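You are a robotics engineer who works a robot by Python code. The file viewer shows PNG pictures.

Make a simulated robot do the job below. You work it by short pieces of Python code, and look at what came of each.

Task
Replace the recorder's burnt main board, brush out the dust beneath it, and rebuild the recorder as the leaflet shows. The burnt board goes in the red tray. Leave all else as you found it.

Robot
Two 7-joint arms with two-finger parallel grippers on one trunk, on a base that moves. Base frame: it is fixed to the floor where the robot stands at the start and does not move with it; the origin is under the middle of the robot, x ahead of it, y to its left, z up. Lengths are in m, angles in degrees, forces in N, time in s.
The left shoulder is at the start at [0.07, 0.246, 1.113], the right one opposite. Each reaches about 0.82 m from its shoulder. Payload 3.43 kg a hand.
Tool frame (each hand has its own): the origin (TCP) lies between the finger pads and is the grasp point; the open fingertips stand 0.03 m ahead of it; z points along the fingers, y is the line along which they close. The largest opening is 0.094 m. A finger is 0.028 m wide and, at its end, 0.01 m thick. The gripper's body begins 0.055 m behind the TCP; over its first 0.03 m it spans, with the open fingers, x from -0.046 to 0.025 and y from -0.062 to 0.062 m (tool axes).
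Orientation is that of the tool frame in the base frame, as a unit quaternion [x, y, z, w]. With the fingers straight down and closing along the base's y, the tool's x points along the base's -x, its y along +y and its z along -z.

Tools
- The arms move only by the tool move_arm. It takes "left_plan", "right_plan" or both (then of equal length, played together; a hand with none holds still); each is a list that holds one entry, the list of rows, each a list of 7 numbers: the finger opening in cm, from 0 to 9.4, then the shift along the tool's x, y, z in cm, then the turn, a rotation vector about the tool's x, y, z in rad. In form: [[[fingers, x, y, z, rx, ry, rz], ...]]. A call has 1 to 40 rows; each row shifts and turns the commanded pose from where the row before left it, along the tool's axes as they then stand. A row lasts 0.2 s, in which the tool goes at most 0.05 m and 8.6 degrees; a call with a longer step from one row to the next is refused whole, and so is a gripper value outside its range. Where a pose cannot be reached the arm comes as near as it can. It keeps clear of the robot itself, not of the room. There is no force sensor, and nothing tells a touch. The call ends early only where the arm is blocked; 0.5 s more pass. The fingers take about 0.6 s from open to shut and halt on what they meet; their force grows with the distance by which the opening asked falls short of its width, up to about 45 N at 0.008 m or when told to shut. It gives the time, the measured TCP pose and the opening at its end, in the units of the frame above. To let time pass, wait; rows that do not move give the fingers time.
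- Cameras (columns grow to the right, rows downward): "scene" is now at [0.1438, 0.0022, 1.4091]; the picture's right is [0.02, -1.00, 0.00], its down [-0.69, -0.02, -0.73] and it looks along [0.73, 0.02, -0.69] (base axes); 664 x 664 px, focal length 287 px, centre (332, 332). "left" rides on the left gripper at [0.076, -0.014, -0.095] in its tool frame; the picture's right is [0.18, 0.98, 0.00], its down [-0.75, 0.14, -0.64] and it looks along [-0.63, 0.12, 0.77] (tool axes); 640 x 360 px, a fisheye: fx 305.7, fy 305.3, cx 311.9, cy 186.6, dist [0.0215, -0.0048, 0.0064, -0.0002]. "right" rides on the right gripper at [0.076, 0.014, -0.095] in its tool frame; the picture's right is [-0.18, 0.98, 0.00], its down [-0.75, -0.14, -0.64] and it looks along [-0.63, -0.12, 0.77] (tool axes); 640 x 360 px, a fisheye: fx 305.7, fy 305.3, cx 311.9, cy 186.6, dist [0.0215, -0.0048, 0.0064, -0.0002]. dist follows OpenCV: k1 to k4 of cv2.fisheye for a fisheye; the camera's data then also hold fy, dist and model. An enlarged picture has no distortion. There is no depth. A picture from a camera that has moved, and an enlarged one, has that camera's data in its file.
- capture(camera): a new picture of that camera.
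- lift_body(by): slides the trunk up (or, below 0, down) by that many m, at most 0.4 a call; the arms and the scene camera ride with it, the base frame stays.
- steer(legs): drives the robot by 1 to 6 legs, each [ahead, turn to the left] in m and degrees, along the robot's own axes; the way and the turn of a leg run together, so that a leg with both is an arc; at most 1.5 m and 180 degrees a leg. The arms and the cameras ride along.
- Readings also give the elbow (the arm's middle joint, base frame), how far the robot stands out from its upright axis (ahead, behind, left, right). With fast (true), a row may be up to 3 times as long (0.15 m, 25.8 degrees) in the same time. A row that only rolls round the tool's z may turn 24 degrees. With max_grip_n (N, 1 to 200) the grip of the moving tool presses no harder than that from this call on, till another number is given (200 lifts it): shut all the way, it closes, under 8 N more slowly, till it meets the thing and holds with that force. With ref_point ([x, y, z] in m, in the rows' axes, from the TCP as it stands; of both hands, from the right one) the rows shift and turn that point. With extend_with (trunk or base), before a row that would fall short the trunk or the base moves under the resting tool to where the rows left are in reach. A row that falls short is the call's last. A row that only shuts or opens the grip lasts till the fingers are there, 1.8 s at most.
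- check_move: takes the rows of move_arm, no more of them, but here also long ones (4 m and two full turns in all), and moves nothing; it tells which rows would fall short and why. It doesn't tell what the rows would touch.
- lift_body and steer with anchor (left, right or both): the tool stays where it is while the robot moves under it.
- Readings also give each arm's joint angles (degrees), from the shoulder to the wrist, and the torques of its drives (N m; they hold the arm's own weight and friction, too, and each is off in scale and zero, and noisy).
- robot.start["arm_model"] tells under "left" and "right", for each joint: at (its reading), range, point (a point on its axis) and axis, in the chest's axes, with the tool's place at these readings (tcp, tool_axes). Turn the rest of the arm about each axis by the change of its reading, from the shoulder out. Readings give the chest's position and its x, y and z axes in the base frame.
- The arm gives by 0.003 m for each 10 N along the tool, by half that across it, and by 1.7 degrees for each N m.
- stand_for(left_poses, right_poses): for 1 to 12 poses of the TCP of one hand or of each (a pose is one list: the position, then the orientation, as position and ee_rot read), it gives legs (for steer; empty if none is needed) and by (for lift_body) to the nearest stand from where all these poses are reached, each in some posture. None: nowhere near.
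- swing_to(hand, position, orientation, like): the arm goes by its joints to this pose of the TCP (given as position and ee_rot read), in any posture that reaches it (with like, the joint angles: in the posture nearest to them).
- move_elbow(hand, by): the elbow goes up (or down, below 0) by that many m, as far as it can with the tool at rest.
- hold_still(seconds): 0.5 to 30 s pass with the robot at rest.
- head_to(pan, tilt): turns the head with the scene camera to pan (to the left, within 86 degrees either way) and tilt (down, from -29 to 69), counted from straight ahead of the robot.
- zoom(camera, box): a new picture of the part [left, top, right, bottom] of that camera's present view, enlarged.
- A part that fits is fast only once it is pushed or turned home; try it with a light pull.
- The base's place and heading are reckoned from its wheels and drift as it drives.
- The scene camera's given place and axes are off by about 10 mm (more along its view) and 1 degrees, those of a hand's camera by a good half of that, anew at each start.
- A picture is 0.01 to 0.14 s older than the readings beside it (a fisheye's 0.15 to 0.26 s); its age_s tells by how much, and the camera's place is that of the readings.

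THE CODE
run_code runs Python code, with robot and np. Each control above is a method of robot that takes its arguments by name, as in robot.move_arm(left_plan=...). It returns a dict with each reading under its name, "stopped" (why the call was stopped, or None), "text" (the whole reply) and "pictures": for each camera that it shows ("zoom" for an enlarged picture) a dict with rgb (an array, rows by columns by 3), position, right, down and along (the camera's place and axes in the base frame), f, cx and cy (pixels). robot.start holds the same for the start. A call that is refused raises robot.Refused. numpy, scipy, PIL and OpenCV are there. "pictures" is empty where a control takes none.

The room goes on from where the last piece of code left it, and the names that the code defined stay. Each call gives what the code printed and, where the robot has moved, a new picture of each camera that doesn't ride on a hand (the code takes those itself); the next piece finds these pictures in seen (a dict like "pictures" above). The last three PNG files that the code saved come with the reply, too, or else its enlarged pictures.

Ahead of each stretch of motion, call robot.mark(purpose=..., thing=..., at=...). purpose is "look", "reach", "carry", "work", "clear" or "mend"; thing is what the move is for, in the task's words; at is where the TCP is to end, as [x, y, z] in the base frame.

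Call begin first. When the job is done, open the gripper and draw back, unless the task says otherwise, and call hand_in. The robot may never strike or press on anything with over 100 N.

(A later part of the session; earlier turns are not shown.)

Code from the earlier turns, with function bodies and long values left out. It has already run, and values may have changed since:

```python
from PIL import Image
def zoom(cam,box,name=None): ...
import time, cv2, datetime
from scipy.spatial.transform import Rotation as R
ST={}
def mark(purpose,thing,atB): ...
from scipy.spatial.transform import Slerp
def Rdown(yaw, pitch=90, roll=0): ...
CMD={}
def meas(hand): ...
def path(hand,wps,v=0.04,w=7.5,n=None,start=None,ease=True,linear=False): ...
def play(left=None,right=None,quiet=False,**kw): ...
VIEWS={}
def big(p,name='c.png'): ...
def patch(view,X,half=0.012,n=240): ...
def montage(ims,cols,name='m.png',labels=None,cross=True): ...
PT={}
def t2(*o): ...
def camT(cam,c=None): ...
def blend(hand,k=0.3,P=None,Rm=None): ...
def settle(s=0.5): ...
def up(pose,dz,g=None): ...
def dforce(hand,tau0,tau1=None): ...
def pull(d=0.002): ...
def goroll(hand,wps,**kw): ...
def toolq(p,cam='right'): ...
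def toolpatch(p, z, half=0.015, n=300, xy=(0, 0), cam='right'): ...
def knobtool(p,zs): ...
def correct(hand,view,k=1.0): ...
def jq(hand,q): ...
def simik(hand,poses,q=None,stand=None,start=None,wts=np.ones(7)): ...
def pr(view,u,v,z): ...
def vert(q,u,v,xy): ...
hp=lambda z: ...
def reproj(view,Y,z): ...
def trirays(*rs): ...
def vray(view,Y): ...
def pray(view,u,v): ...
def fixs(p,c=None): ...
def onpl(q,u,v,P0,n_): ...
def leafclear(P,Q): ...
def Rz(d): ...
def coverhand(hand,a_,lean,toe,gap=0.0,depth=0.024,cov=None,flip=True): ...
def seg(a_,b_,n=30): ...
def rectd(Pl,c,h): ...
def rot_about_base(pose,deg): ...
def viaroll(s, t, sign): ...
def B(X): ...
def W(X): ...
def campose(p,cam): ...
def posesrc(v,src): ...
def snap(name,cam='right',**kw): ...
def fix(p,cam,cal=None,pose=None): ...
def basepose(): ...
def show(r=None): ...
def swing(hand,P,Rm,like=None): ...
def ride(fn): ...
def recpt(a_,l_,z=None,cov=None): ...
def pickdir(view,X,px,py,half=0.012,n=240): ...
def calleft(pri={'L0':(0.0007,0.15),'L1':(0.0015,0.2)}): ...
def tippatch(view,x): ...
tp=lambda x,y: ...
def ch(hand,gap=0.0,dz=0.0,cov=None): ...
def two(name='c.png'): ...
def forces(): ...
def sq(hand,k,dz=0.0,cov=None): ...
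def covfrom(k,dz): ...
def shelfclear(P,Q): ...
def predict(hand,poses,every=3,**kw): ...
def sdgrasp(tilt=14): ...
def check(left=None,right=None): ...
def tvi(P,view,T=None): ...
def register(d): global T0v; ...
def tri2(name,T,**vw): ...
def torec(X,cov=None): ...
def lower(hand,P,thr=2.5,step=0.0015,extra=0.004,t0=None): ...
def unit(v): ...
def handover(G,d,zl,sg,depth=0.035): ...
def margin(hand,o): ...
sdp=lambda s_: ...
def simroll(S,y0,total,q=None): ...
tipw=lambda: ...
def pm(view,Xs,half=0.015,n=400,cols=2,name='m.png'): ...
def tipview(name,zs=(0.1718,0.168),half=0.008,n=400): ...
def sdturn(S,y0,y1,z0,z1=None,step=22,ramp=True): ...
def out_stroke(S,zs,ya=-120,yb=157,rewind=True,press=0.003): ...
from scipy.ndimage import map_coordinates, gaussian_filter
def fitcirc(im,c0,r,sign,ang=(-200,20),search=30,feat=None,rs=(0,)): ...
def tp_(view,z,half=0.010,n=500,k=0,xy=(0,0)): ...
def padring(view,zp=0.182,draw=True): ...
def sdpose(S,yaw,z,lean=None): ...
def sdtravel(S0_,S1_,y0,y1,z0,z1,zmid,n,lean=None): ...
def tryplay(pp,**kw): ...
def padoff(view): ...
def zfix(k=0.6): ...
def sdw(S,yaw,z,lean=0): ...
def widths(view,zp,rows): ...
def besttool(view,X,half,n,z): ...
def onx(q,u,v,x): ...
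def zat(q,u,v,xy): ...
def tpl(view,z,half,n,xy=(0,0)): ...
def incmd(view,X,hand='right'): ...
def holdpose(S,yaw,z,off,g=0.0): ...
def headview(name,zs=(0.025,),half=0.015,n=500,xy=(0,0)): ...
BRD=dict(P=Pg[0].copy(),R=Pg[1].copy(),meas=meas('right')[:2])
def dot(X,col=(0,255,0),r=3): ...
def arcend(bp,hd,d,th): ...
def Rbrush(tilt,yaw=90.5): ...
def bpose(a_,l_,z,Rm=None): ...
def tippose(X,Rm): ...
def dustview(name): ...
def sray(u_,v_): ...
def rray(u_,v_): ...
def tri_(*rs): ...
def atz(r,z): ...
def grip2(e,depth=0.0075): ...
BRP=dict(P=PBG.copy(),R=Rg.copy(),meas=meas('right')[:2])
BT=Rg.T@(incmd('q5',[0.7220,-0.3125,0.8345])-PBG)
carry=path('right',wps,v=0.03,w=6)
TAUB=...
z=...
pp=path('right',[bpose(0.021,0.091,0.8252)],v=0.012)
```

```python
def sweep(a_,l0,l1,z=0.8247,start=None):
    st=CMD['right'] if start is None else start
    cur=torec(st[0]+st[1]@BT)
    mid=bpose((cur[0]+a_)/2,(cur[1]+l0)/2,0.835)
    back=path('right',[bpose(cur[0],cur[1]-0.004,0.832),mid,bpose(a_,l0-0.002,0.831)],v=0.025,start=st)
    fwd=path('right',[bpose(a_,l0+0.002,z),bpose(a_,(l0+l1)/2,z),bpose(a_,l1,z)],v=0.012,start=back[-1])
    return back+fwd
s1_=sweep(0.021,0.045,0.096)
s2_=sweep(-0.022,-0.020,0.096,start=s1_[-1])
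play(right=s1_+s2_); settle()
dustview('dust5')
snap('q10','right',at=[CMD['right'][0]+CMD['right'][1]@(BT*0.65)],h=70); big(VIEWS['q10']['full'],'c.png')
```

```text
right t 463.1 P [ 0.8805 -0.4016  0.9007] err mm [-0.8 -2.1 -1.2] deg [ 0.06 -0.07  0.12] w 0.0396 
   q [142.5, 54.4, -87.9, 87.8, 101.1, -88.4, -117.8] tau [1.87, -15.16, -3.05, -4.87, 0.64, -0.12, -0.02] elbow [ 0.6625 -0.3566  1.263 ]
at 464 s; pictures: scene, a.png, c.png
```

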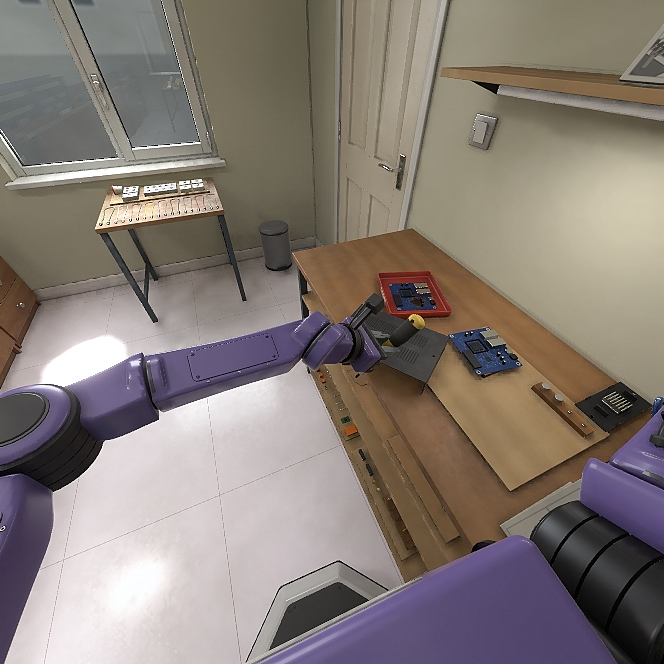

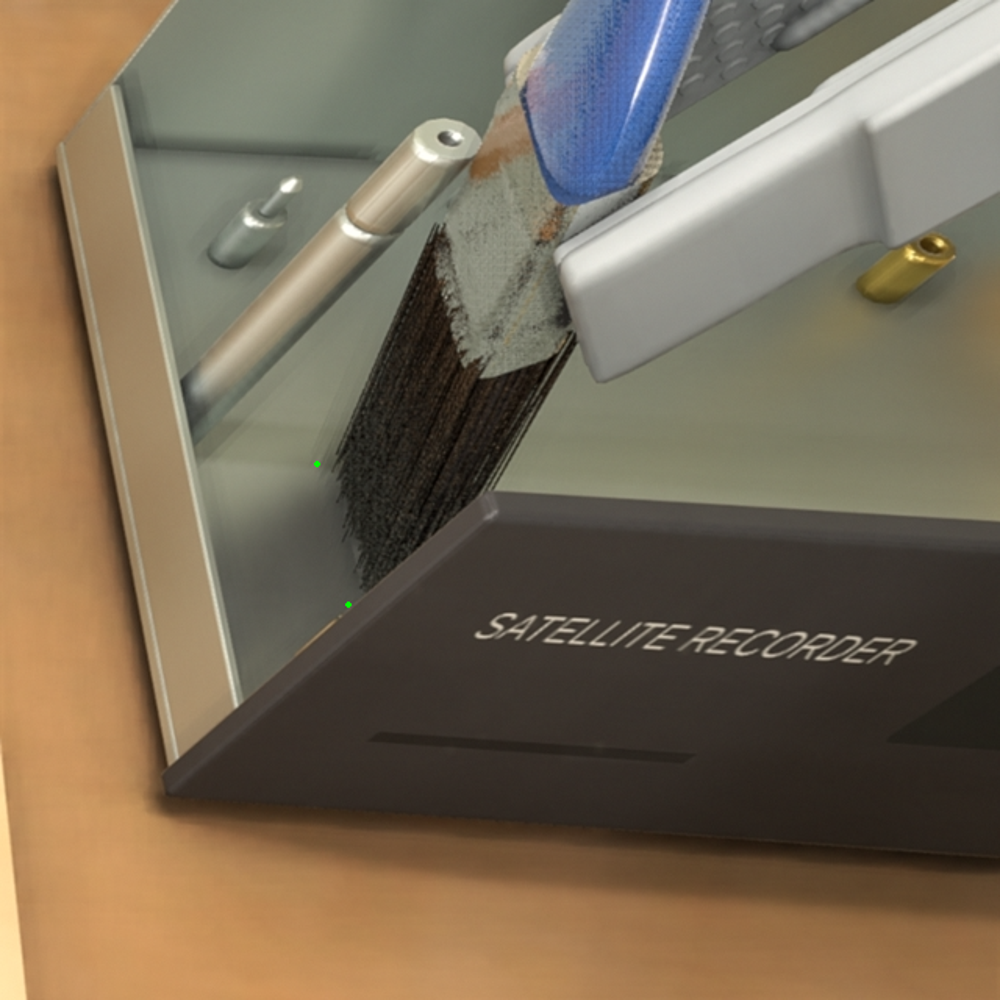

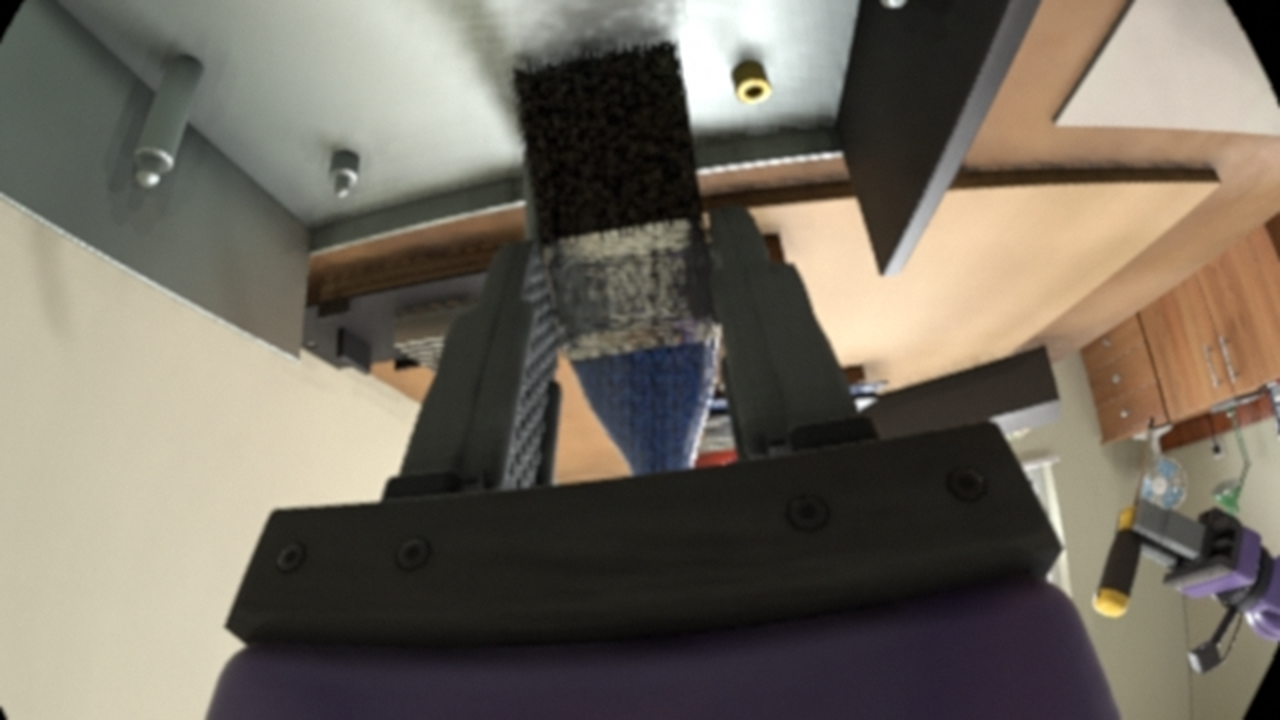

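```python
cur=torec(CMD['right'][0]+CMD['right'][1]@BT)
back=path('right',[bpose(cur[0],cur[1]-0.006,0.833),bpose(-0.022,0.05,0.838),bpose(-0.022,0.012,0.834)],v=0.025)
play(right=back); settle()
dustview('dust6')
t=zoom('right',[200,0,460,120]); t['_pose']=meas('right')[:2]; Image.fromarray(t['rgb']).resize((1000,int(1000*t['rgb'].shape[0]/t['rgb'].shape[1]))).save('b.png')
```

```text
right t 465.0 P [ 0.8855 -0.4834  0.9102] err mm [-0.9  0.  -1. ] deg [ 0.02 -0.06 -0.04] w 0.0396 
   q [149.6, 62.4, -102.1, 81.3, 104.1, -98.6, -117.7] tau [-1.86, -16.45, -4.84, -4.09, 0.36, -0.11, -0.04] elbow [ 0.6813 -0.3979  1.2478]
at 465 s; pictures: scene, a.png, b.png
```

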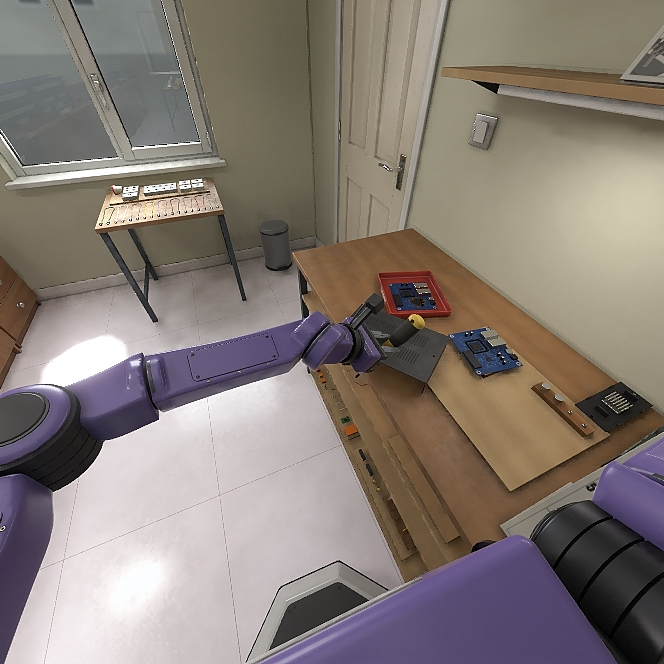

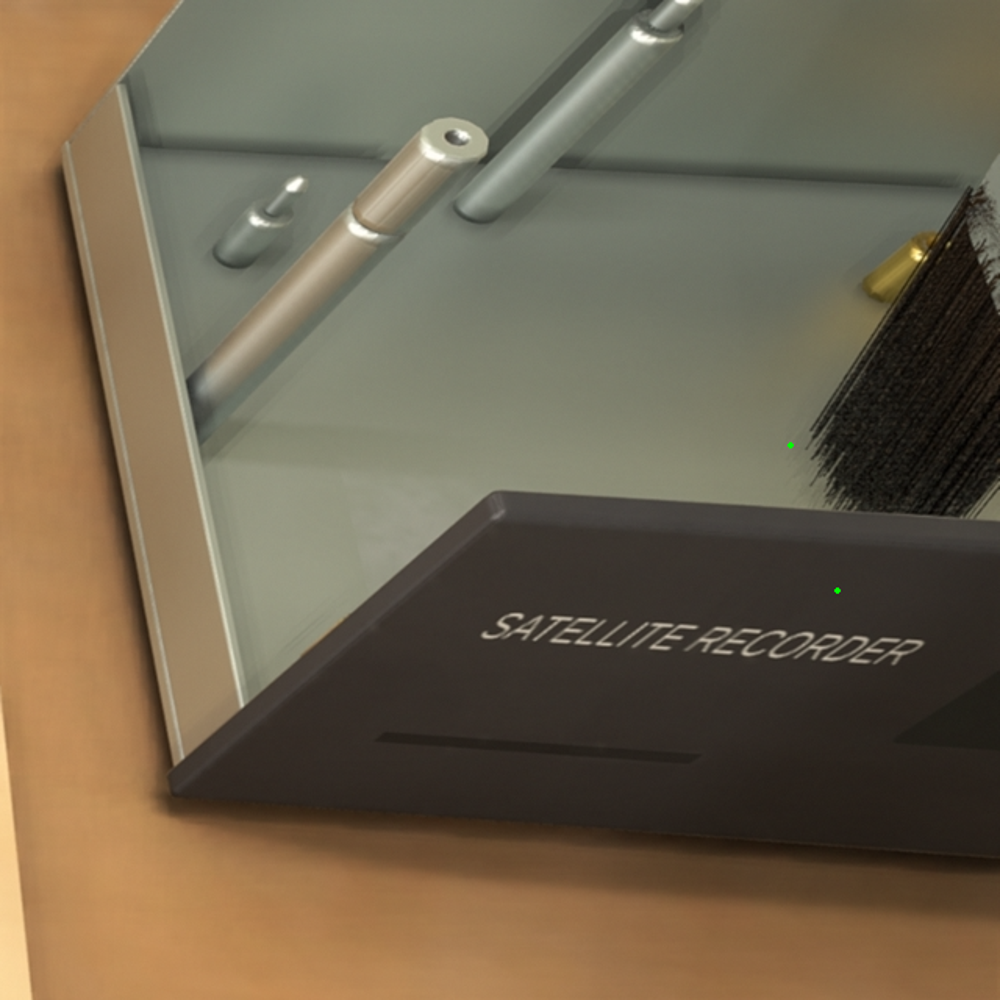

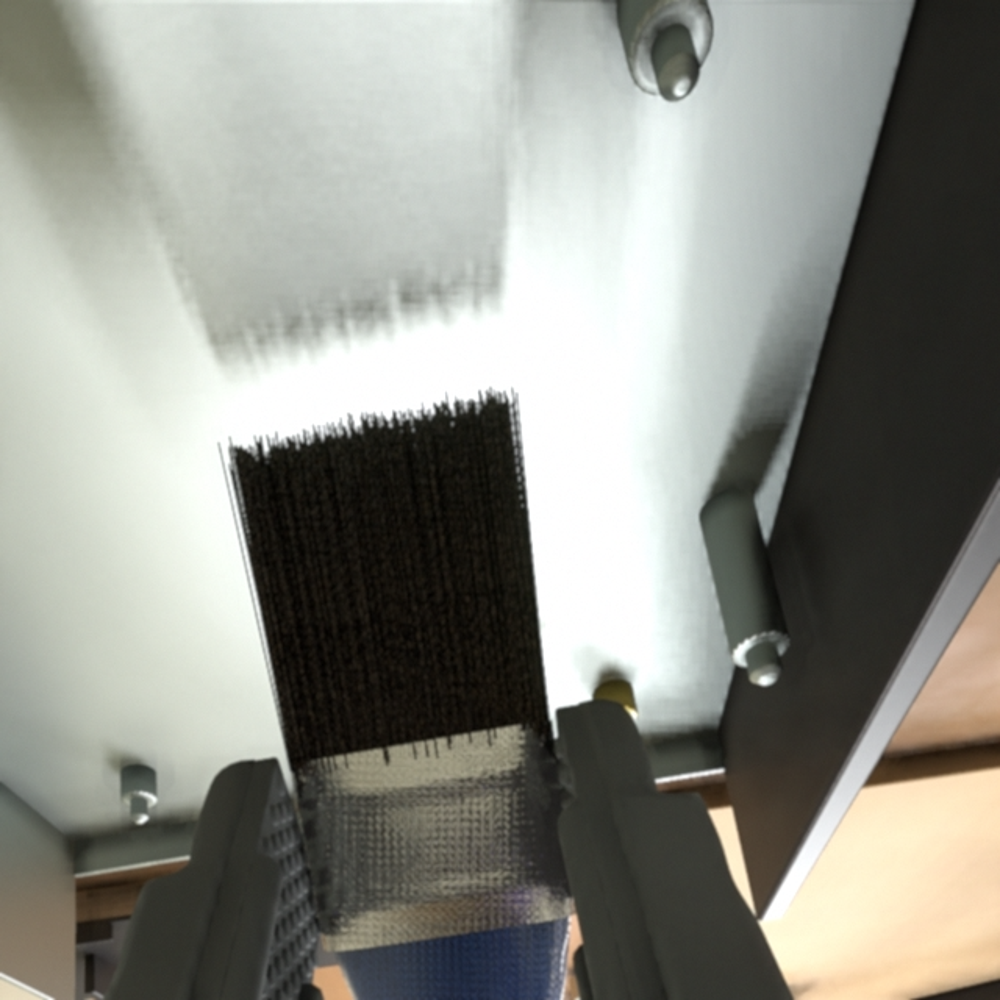

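```python
fwd=path('right',[bpose(-0.022,0.018,0.8247),bpose(-0.022,0.055,0.8247),bpose(-0.022,0.094,0.8247)],v=0.012)
upp=path('right',[bpose(-0.022,0.089,0.845),bpose(-0.025,0.088,0.885)],v=0.02,start=fwd[-1])
play(right=fwd+upp); settle()
dustview('dust7')
t=zoom('right',[120,0,520,140]); t['_pose']=meas('right')[:2]; ZR2=t; Image.fromarray(t['rgb']).resize((1000,int(1000*t['rgb'].shape[0]/t['rgb'].shape[1]))).save('b.png')
a=np.array(Image.open('a.png')).astype(float)[250:620,250:950]; g=a.mean(2); hp_=g-gaussian_filter(g,25)
Image.fromarray(np.clip(128+hp_*14,0,255).astype(np.uint8)).resize((1400,740)).save('c.png')
```

```text
right t 468.6 P [ 0.8803 -0.408   0.9614] err mm [ 1.5 -0.2 -0.8] deg [ 0.11 -0.12 -0.06] w 0.0396 
   q [146.3, 48.1, -95.1, 90.0, 101.0, -95.4, -112.3] tau [1.73, -15.05, -4.96, -4.44, 0.31, -0.22, 0.04] elbow [ 0.6445 -0.353   1.2937]
at 469 s; pictures: scene, a.png, b.png, c.png
```

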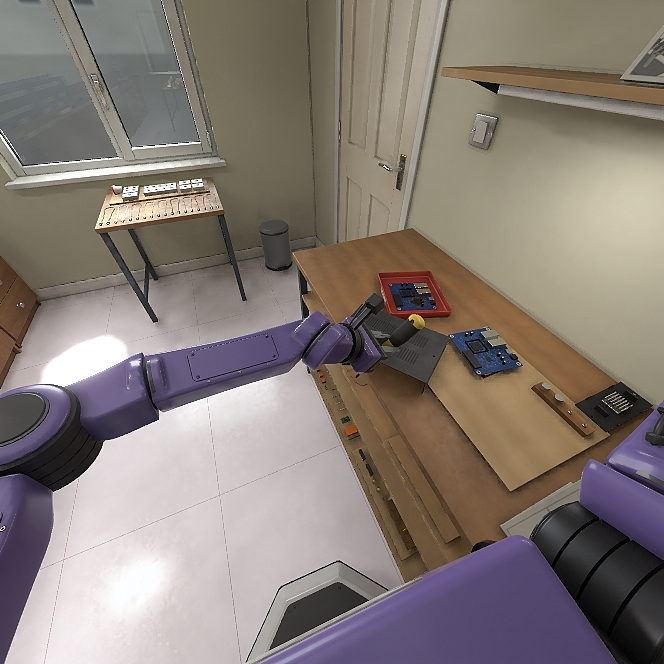

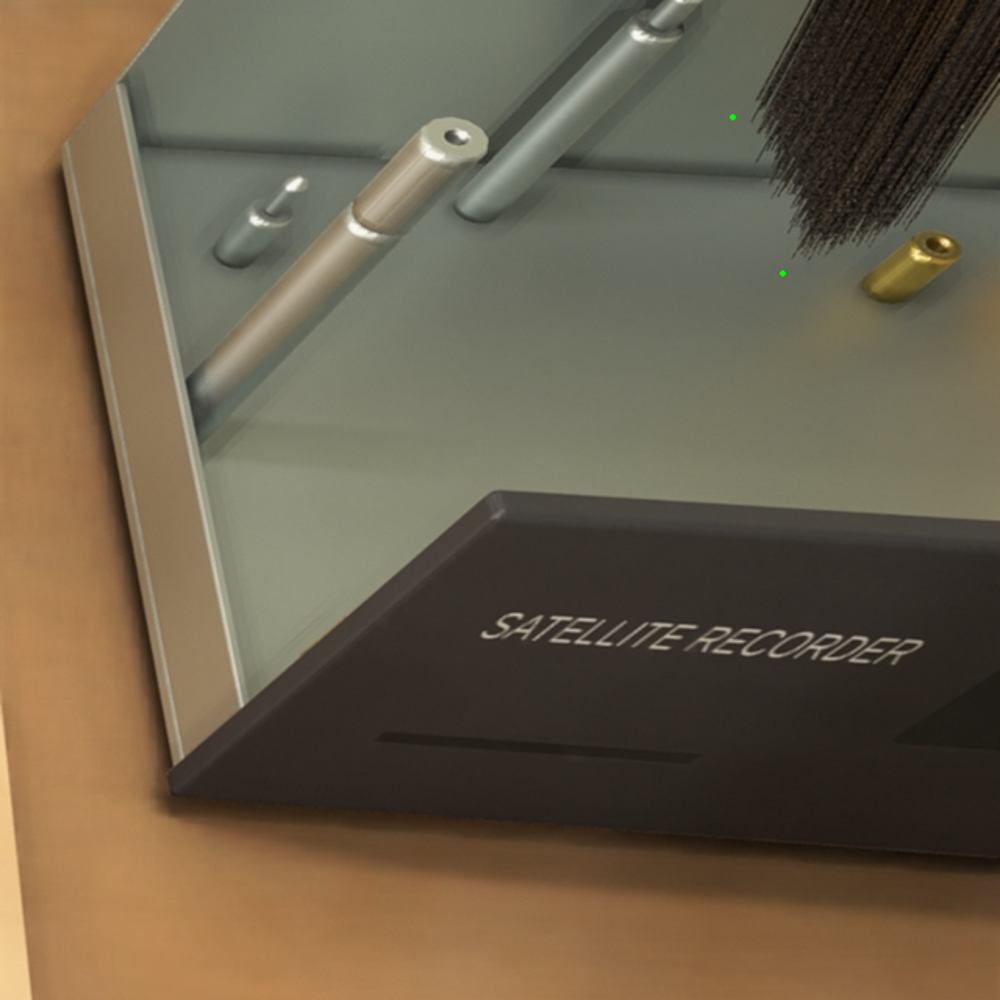

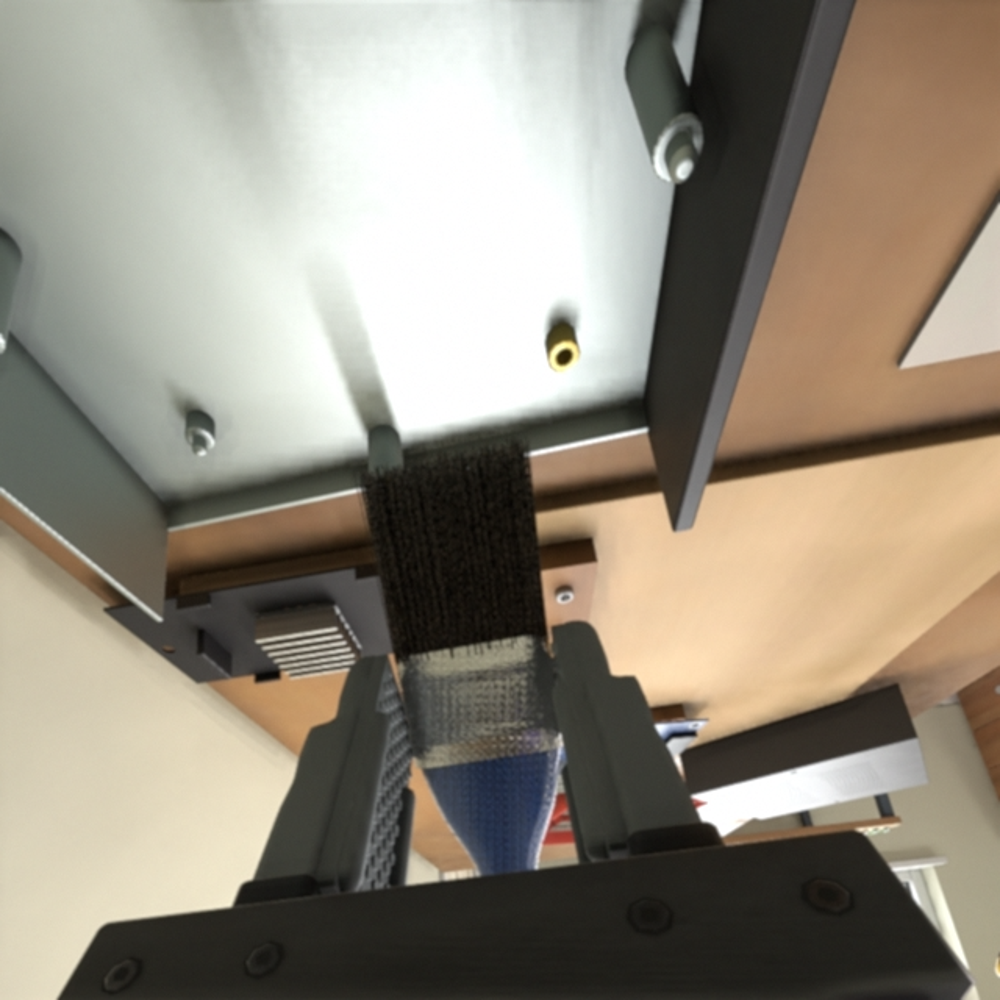

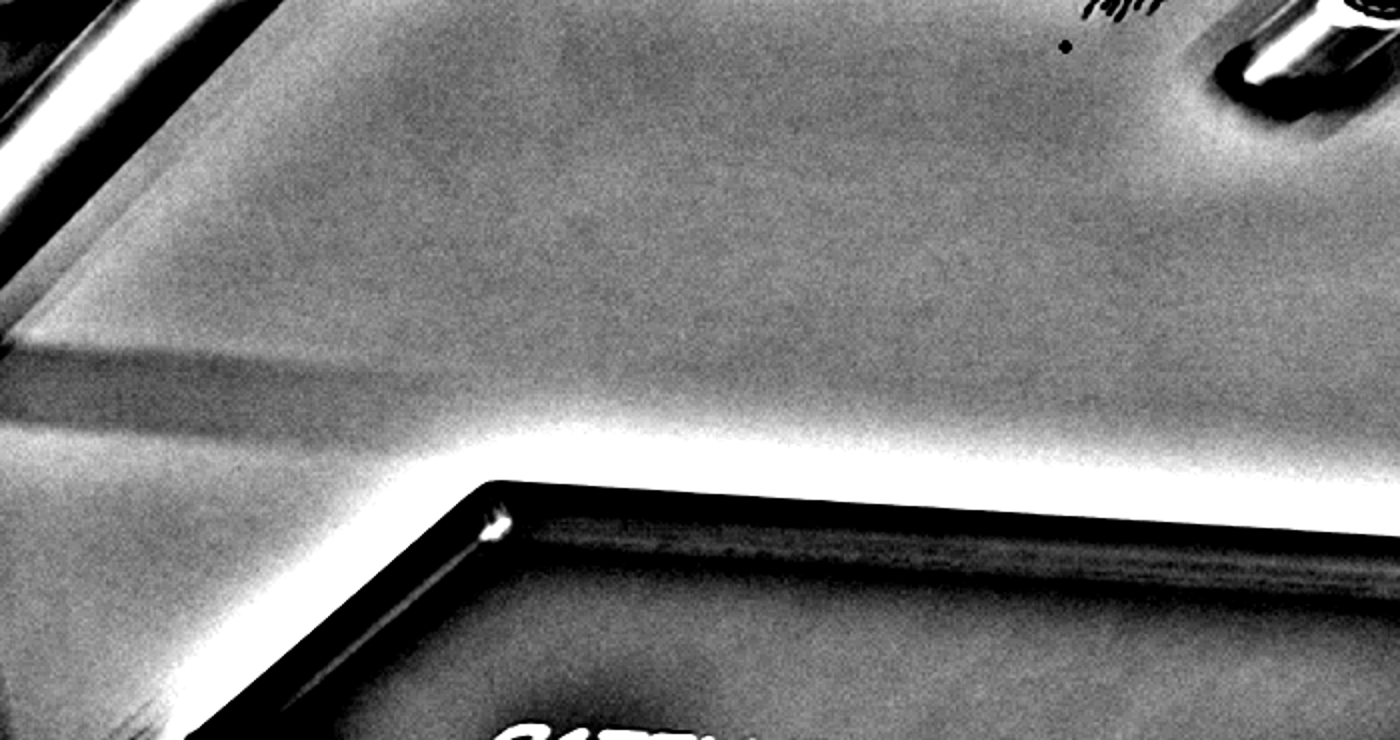

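```python
c=CMD['right']; blend('right',0.5)
Rm1=Slerp([0,1],R.from_matrix([c[1],BRP['R']]))([0.2,0.6,0.93]).as_matrix()
wps=[tippose([0.845,-0.365,0.902],Rm1[0]),tippose([0.765,-0.315,0.885],Rm1[1]),(BRP['P']+np.array([0.002,0,0.022]),Rm1[2],0.0),(BRP['P']+np.array([0,0,0.006]),BRP['R'],0.0)]
pp=path('right',wps,v=0.028,w=6)
o=predict('right',pp,3)
mark('carry','brush',BRP['P'])
play(right=pp); settle()
lower('right',BRP['P']+np.array([0,0,0.0015]),thr=2.0,step=0.0012,extra=0.004)
snap('q11','right',at=[np.array([0.7224,-0.25,0.84])],h=55); big(VIEWS['q11']['full'],'c.png')
```

```text
0 [ 144.   45.  -93.   92.  100.  -93. -112.] elbow [ 0.636 -0.337  1.3  ] wrist [ 0.88  -0.493  1.13 ] leaf 0.148 shelf 0.177 err 0.0
3 [ 131.   26.  -84.  104.   95.  -83. -105.] elbow [ 0.567 -0.253  1.309] wrist [ 0.837 -0.383  1.157] leaf 0.139 shelf 0.184 err 0.0
6 [118.   8. -75. 110.  89. -76. -91.] elbow [ 0.483 -0.186  1.275] wrist [ 0.779 -0.271  1.141] leaf 0.14 shelf 0.227 err 0.0
9 [106.  -3. -69. 108.  81. -76. -73.] elbow [ 0.428 -0.156  1.222] wrist [ 0.737 -0.188  1.095] leaf 0.183 shelf 0.288 err 0.0
12 [ 96.  -6. -66. 100.  76. -79. -58.] elbow [ 0.414 -0.147  1.167] wrist [ 0.721 -0.14   1.03 ] leaf 0.225 shelf 0.353 err 0.0
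right t 472.3 P [ 0.72   -0.2419  0.8692] err mm [-1.7 -1.   0.3] deg [ 0.05 -0.5   0.02] w 0.0396 
   q [96.7, -6.0, -65.1, 100.7, 75.0, -78.1, -58.6] tau [12.2, -2.35, -7.13, -0.05, -0.5, -0.23, -0.05] elbow [ 0.4132 -0.1482  1.1705]
z cmd 0.8644 read 0.8651 F [ 0.7  0.  -1.2]
z cmd 0.8632 read 0.8638 F [ 0.9 -0.3 -1.5]
z cmd 0.862 read 0.8637 F [-0.5 -1.1 -4.2]
at 475 s; pictures: scene, c.png
```

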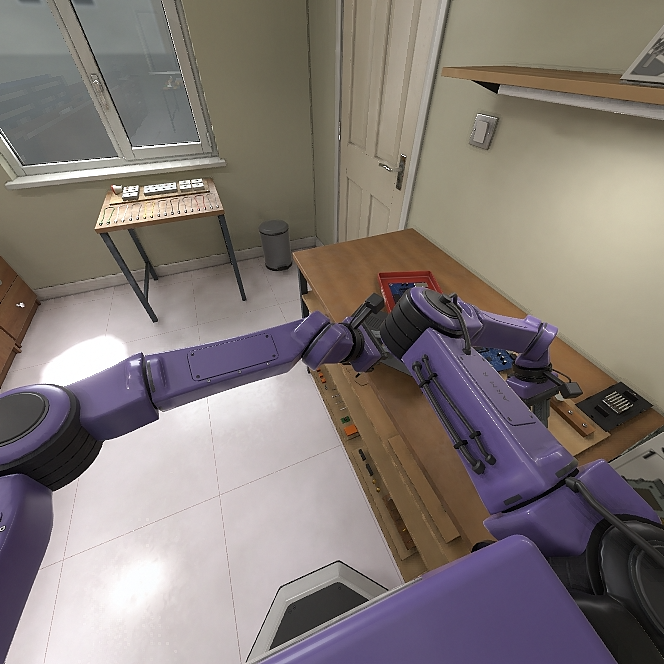

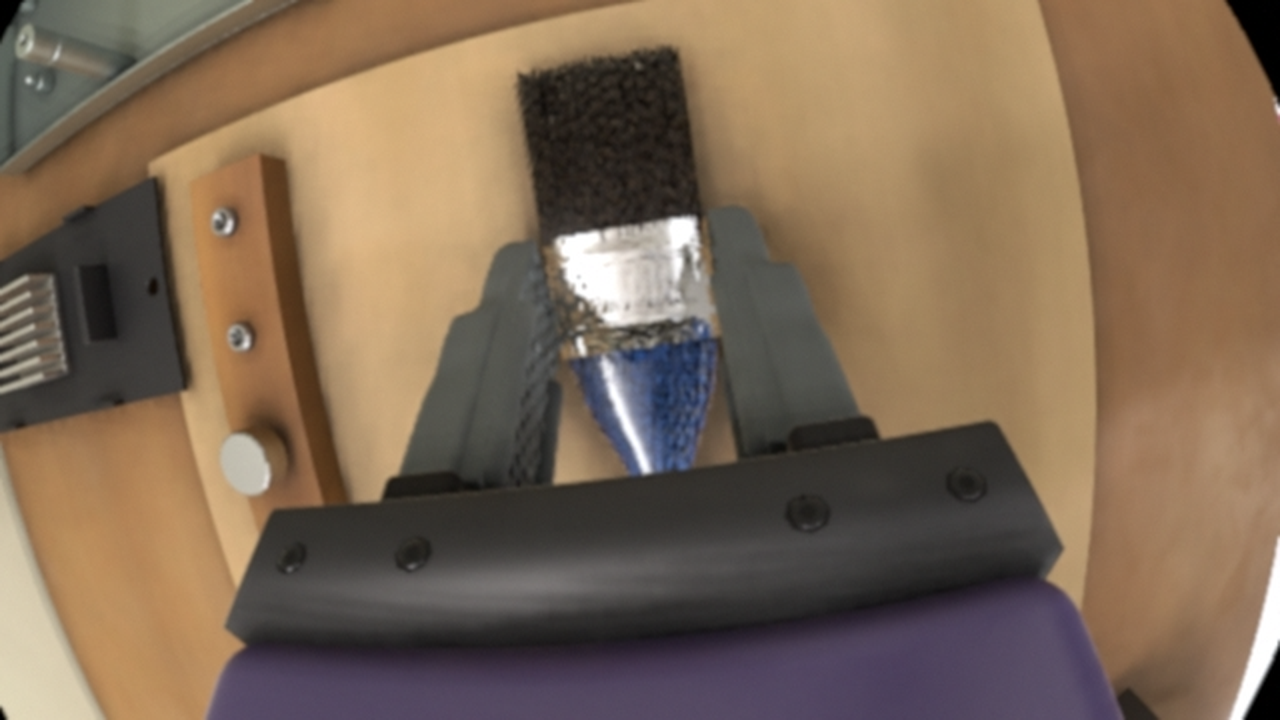

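```python
c=CMD['right']
NBF=np.array([0.7742,-0.0157,0.8511])
pre_=[(c[0]+np.array([0,0,0.001]),c[1],5.4),(c[0]+np.array([0,0,0.002]),c[1],5.4)]
Ph=(NBF+np.array([0,0,0.057]),Rdown(-7.6),5.4)
Rm1=Slerp([0,1],R.from_matrix([c[1],Ph[1]]))([0.06,0.5,0.97]).as_matrix()
wps=[(c[0]+np.array([0,0.012,0.032]),Rm1[0],5.4),(np.array([0.748,-0.13,0.925]),Rm1[1],5.4),(Ph[0]+np.array([-0.002,-0.008,0.012]),Rm1[2],5.4),Ph]
pp=pre_+path('right',wps,v=0.035,w=8,start=pre_[-1])
o=predict('right',pp+[up(Ph,-0.032)],3)
mark('clear','brush',wps[0][0]); mark('reach','new board',Ph[0])
play(right=pp); settle()
NH={'fr':np.array([0.7188,-0.0891,0.8441]),'fl':np.array([0.737,0.0439,0.8441])}
snap('v0','right',at=[NBF,NH['fr'],NH['fl']],h=48)
big(VIEWS['v0']['full'],'c.png')
montage([patch('v0',X,h_,500)[0] for X,h_ in [(NBF,0.03),(NH['fr'],0.0125),(NH['fl'],0.0125)]],3)
```

```text
0 [ 96.  -5. -65. 100.  75. -78. -58.] elbow [ 0.417 -0.147  1.167] wrist [ 0.721 -0.14   1.024] leaf 0.225 shelf 0.358 err 0.0
3 [101.  -5. -67.  98.  75. -85. -45.] elbow [ 0.42  -0.15   1.193] wrist [ 0.73  -0.127  1.066] leaf 0.235 shelf 0.317 err 0.0
6 [105.   1. -67.  88.  79. -93. -16.] elbow [ 0.448 -0.157  1.214] wrist [ 0.757 -0.097  1.096] leaf 0.258 shelf 0.278 err 0.0
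9 [106.   6. -65.  78.  84. -94.  10.] elbow [ 0.472 -0.162  1.218] wrist [ 0.775 -0.07   1.108] leaf 0.272 shelf 0.26 err 0.0
12 [106.   8. -64.  71.  88. -91.  34.] elbow [ 0.482 -0.164  1.214] wrist [ 0.778 -0.043  1.112] leaf 0.271 shelf 0.255 err 0.0
15 [102.   9. -64.  64.  90. -84.  54.] elbow [ 0.488 -0.162  1.195] wrist [ 0.774 -0.016  1.098] leaf 0.265 shelf 0.27 err 0.0001
16 [ 98.  10. -62.  62.  91. -81.  53.] elbow [ 0.492 -0.16   1.177] wrist [ 0.774 -0.016  1.066] leaf 0.259 shelf 0.299 err 0.0
right t 478.7 P [ 0.7753 -0.0157  0.9063] err mm [ 1.1 -0.  -1.8] deg [0.1  0.12 0.03] w 0.0541 
   q [101.3, 8.7, -64.0, 64.0, 91.0, -84.4, 53.9] tau [16.26, -3.37, -6.69, -2.72, 0.11, 0.11, -0.04] elbow [ 0.4889 -0.1588  1.1949]
at 479 s; pictures: scene, c.png, m.png
```

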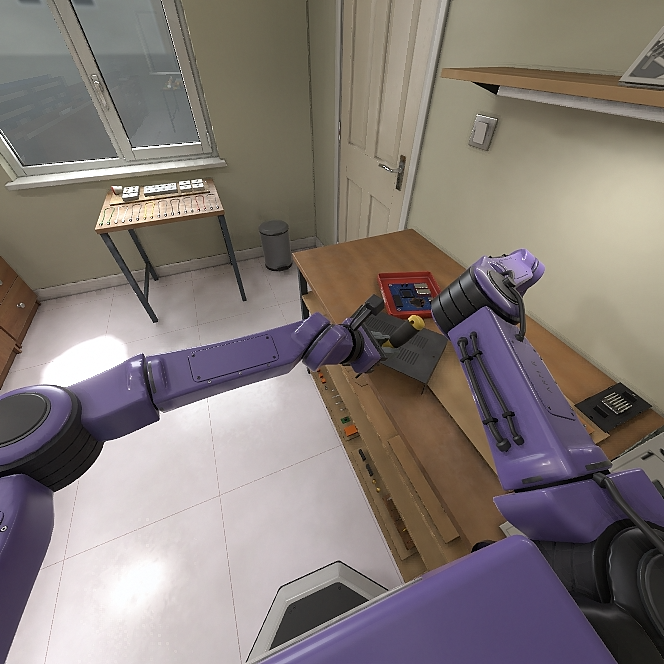

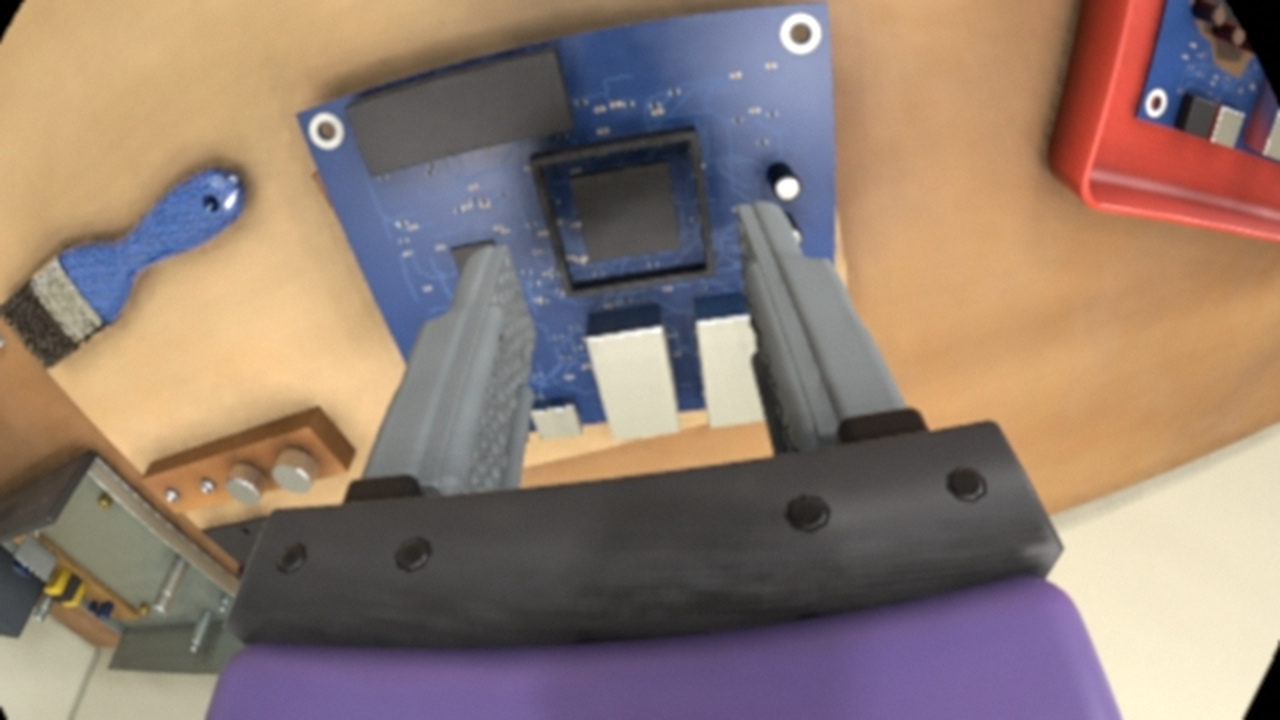

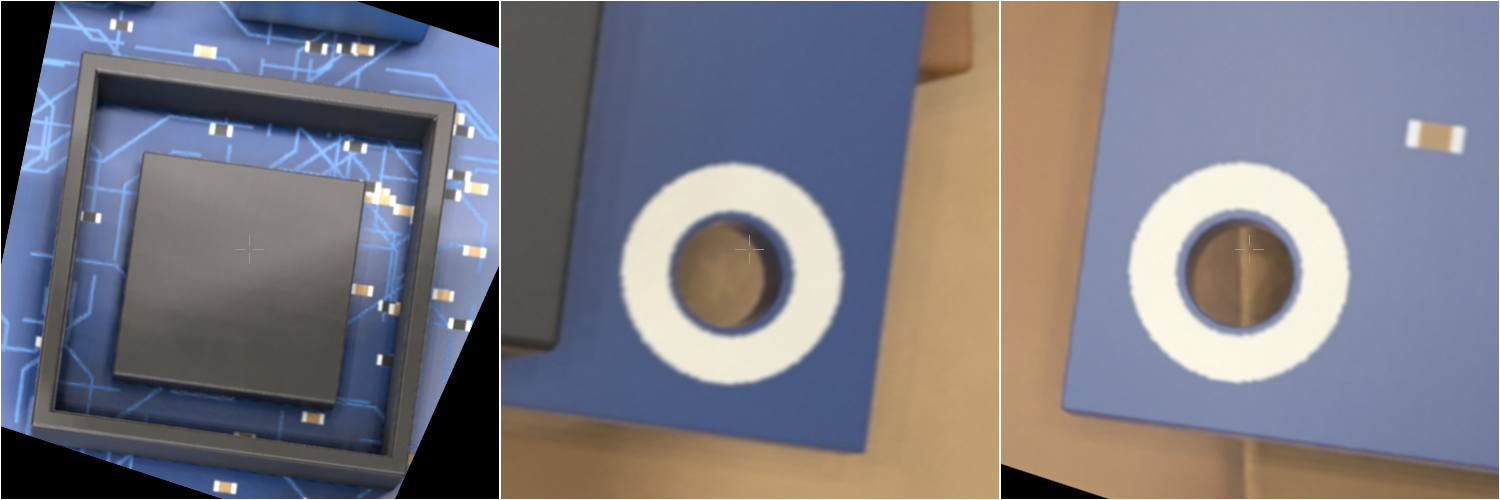

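```python
Xs_=incmd('v0',[0.7726,-0.01495,0.8511]); print(Xs_)
def yawv(view): 
    Rv=VIEWS[view]['full']['_pose'][1]; return np.degrees(np.arctan2(-Rv[1,0],-Rv[0,0]))
yb_=-7.6+(-7.75-yawv('v0')); print(yb_)
Pg=(np.array([Xs_[0],Xs_[1],Xs_[2]+0.0257]),Rdown(yb_),5.3)
t0_=list(ST['right_joint torques'])
play(right=path('right',[up(Pg,0.014),Pg],v=0.015)+[(Pg[0],Pg[1],0.0)],max_grip_n=30)
settle(); print(dforce('right',t0_))
def toolpt(view,X):
    Pv,Rv=VIEWS[view]['full']['_pose']; return Rv.T@(np.array(X)-Pv)
def worldpt(x): return CMD['right'][0]+CMD['right'][1]@np.array(x)
hfr=toolpt('o1',PT['ob_fr']); hfl=toolpt('o1',PT['ob_fl']); print(hfr,hfl)
snap('v1','right',at=[worldpt(hfr),worldpt(hfl)],h=45)
def padtool(view,x,z=None,draw=None):
    z=x[2] if z is None else z
    im=besttool(view,[x[0],x[1],z],0.010,500,z); f=im.astype(float)
    s,c1=fitcirc(im,(250,250),138,-1,ang=(0,360),search=70,feat=(f[...,0]+f[...,1])/2-f[...,2]*0.5,rs=(-3,-2,-1,0,1,2,3))
    o=im.copy(); cv2.circle(o,(int(c1[0]),int(c1[1])),int(c1[2]),(0,255,0),1)
    if draw is not None: draw.append(o)
    return np.array([x[0]-(c1[1]-249.5)/25000,x[1]+(c1[0]-249.5)/25000,z]),c1[2]
ims=[]
for v in ('o1','o2','v1'):
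    a,ra=padtool(v,hfr,0.032,ims); b,rb=padtool(v,hfl,0.032,ims); print(v,np.round(a*1000,2),np.round(b*1000,2),ra,rb,round(np.linalg.norm(a-b)*1000,2))
montage([cv2.resize(i,(300,300)) for i in ims],6)
```

```text
[ 0.7724 -0.0156  0.8522]
-7.809869635282054
right t 481.3 P [ 0.7719 -0.0156  0.8766] err mm [-0.5 -0.  -1.3] deg [ 0.1   0.12 -0.18] w 0.0452 
   q [98.5, 9.6, -61.9, 62.8, 90.8, -81.1, 53.1] tau [16.14, -1.97, -5.78, -2.76, 0.15, -0.13, -0.1] elbow [ 0.4921 -0.1591  1.1797]
[ 0.4446 -0.1032 -1.326 ]
[ 0.0467 -0.0811  0.0325] [0.046  0.0536 0.0327]
o1 [ 46.16 -80.23  32.  ] [45.4  54.21 32.  ] 136.0 136.0 134.44
o2 [ 46.08 -80.15  32.  ] [45.32 54.21 32.  ] 135.0 136.0 134.36
v1 [ 45.04 -78.95  32.  ] [43.96 53.89 32.  ] 135.0 135.0 132.85
at 482 s; pictures: scene, m.png
```

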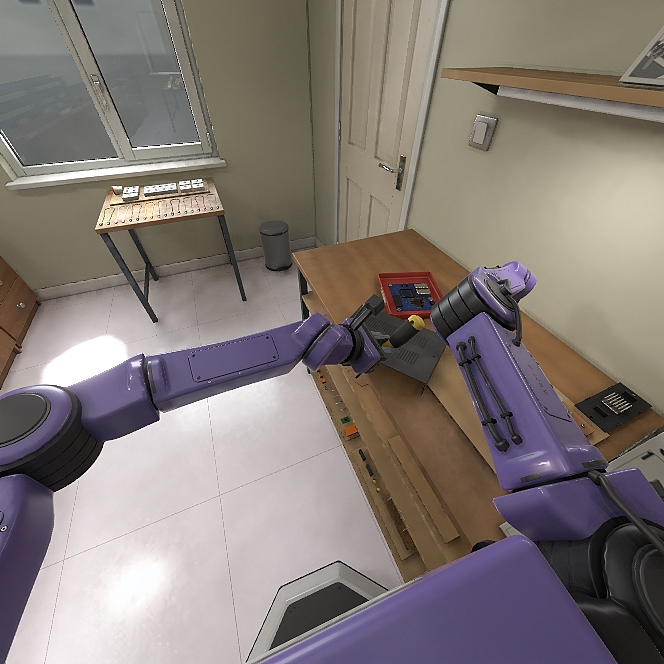

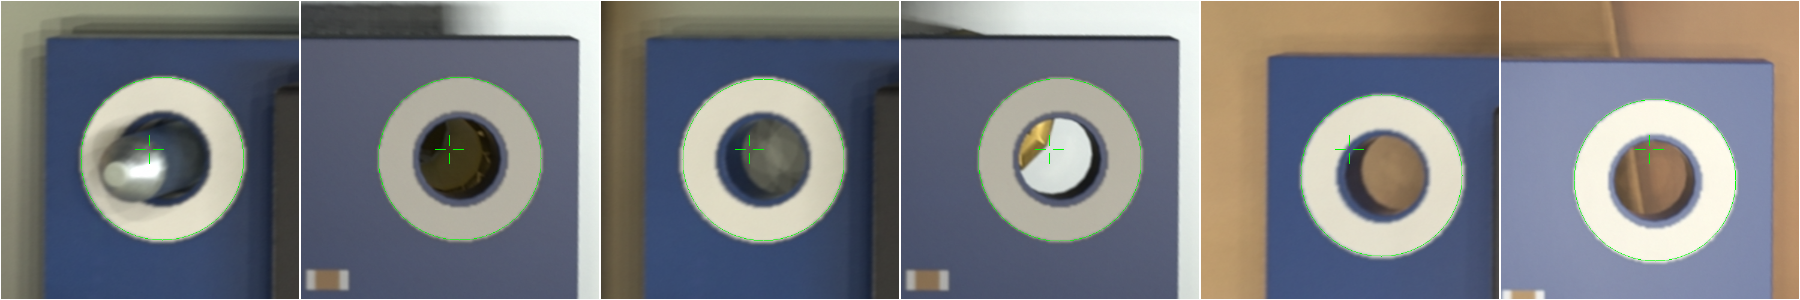

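```python
c=CMD['right']
Pn=c[0]+np.array([0,0,-0.0018])+c[1]@np.array([-0.0012,0,0])
play(right=[(c[0],c[1],4.95),(Pn,c[1],4.95),(Pn,c[1],0.0)],max_grip_n=30)
settle()
snap('v2','right',at=[worldpt(hfr),worldpt(hfl)],h=45)
def boardintool(view):
    a,ra=padtool(view,hfr,0.032); b,rb=padtool(view,hfl,0.032)
    k=0.1344/np.linalg.norm(a-b); tc=camT('right',None)[0] if False else np.array(toolq(VIEWS[view]['full'],'right')['position'])
    a=tc+(a-tc)*k; b=tc+(b-tc)*k
    print(view,np.round(a*1000,2),np.round(b*1000,2),'yaw in tool',round(np.degrees(np.arctan2((b-a)[0],(b-a)[1])),2))
    return a,b
A0,B0=boardintool('o2'); A1,B1=boardintool('v2')
```

```text
right t 483.0 P [ 0.7731 -0.0146  0.8766] err mm [-0.5  1.1  0.5] deg [ 0.1   0.12 -0.18] w 0.0452 
   q [98.3, 10.0, -61.7, 62.1, 90.7, -81.2, 53.3] tau [15.12, -2.67, -5.44, -2.07, -0.03, 0.13, -0.03] elbow [ 0.4898 -0.1587  1.1802]
o2 [ 46.07 -80.18  32.04] [45.31 54.22 32.04] yaw in tool -0.32
v2 [ 44.79 -80.01  33.06] [43.71 54.39 33.06] yaw in tool -0.46
at 484 s; pictures: scene, 1264_zoom.png, 1265_zoom.png
```

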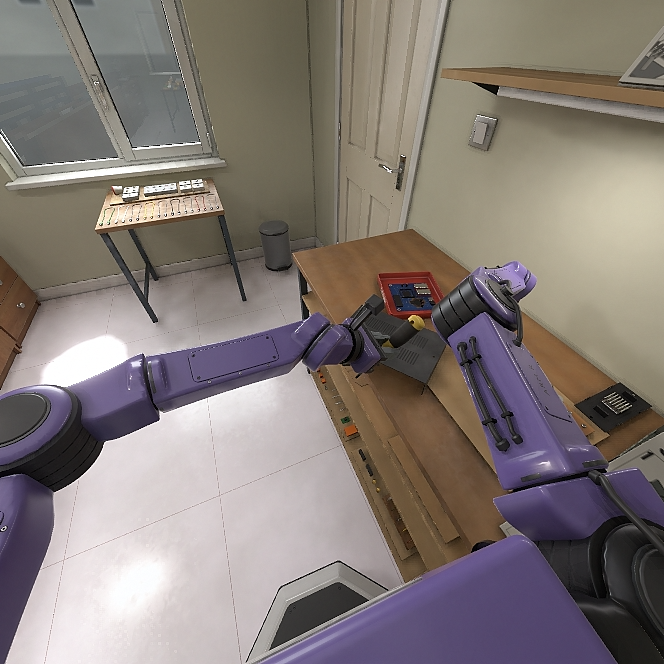

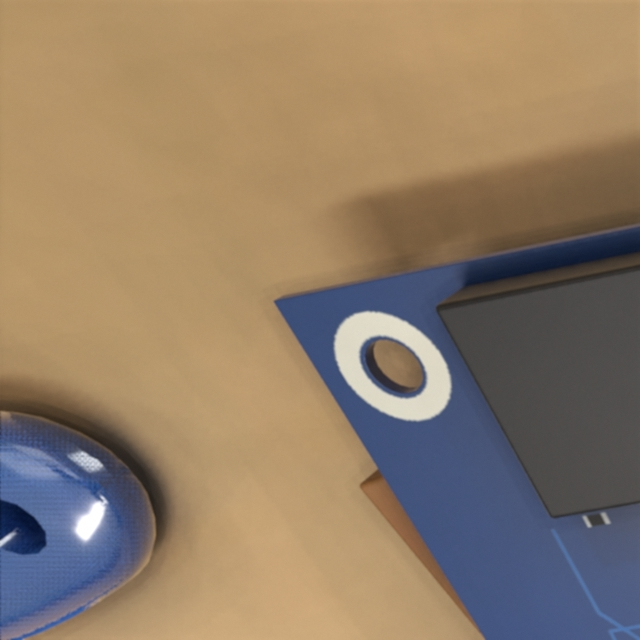

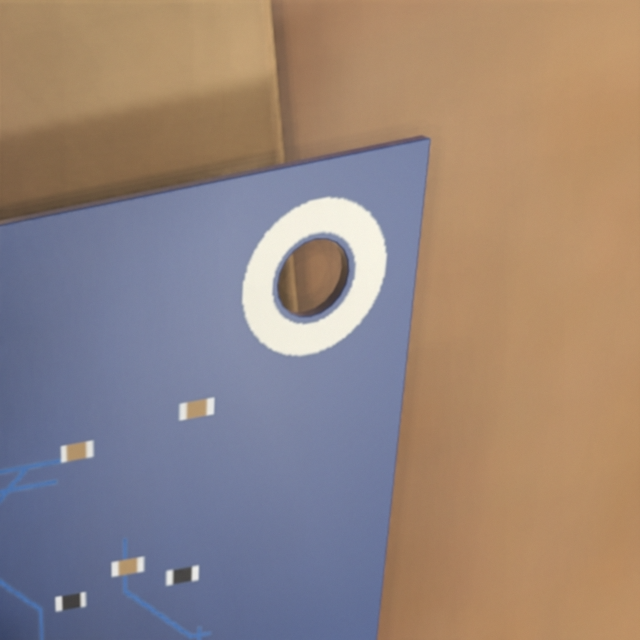

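```python
print(dforce('right',t0_))
mark('carry','new board',BRD['P'])
c=CMD['right']
play(right=path('right',[(c[0]+np.array([0,0,0.02]),None,None)],v=0.008)); settle(0.8)
snap('v3','right',at=[worldpt(hfr),worldpt(hfl),worldpt([0,0,0.025]),worldpt([-0.04,0,0.02])],h=45)
A1,B1=boardintool('v3')
ims=[besttool(v,[-0.01,0,0.025],0.04,700,0.025) if False else None for v in ()]
def fulltool(view,z,half,n,xy):
    o=toolpatch(VIEWS[view]['full'],z,half,n,xy); return o[0] if isinstance(o,tuple) else o
a=fulltool('o2',0.025,0.09,900,(-0.005,-0.01)); b=fulltool('v3',0.025,0.09,900,(-0.005,-0.01))
ov=np.dstack([cv2.cvtColor(a,cv2.COLOR_RGB2GRAY),cv2.cvtColor(b,cv2.COLOR_RGB2GRAY),cv2.cvtColor(b,cv2.COLOR_RGB2GRAY)])
Image.fromarray(ov).save('a.png')
montage([besttool(v,[0,0,0.025],0.03,600,0.025) for v in ('o1','v3')],2)
```

```text
[ 0.6108  0.1599 -3.5205]
right t 484.7 P [ 0.774  -0.0164  0.8941] err mm [ 0.5 -0.6 -2. ] deg [ 0.1   0.12 -0.18] w 0.0452 
   q [100.5, 9.1, -63.3, 63.5, 90.9, -83.5, 53.8] tau [16.56, -3.58, -6.84, -3.28, 0.02, 0.03, -0.03] elbow [ 0.4879 -0.1641  1.1871]
v3 [ 44.71 -80.01  33.06] [43.71 54.39 33.06] yaw in tool -0.43
at 486 s; pictures: scene, a.png, m.png
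```

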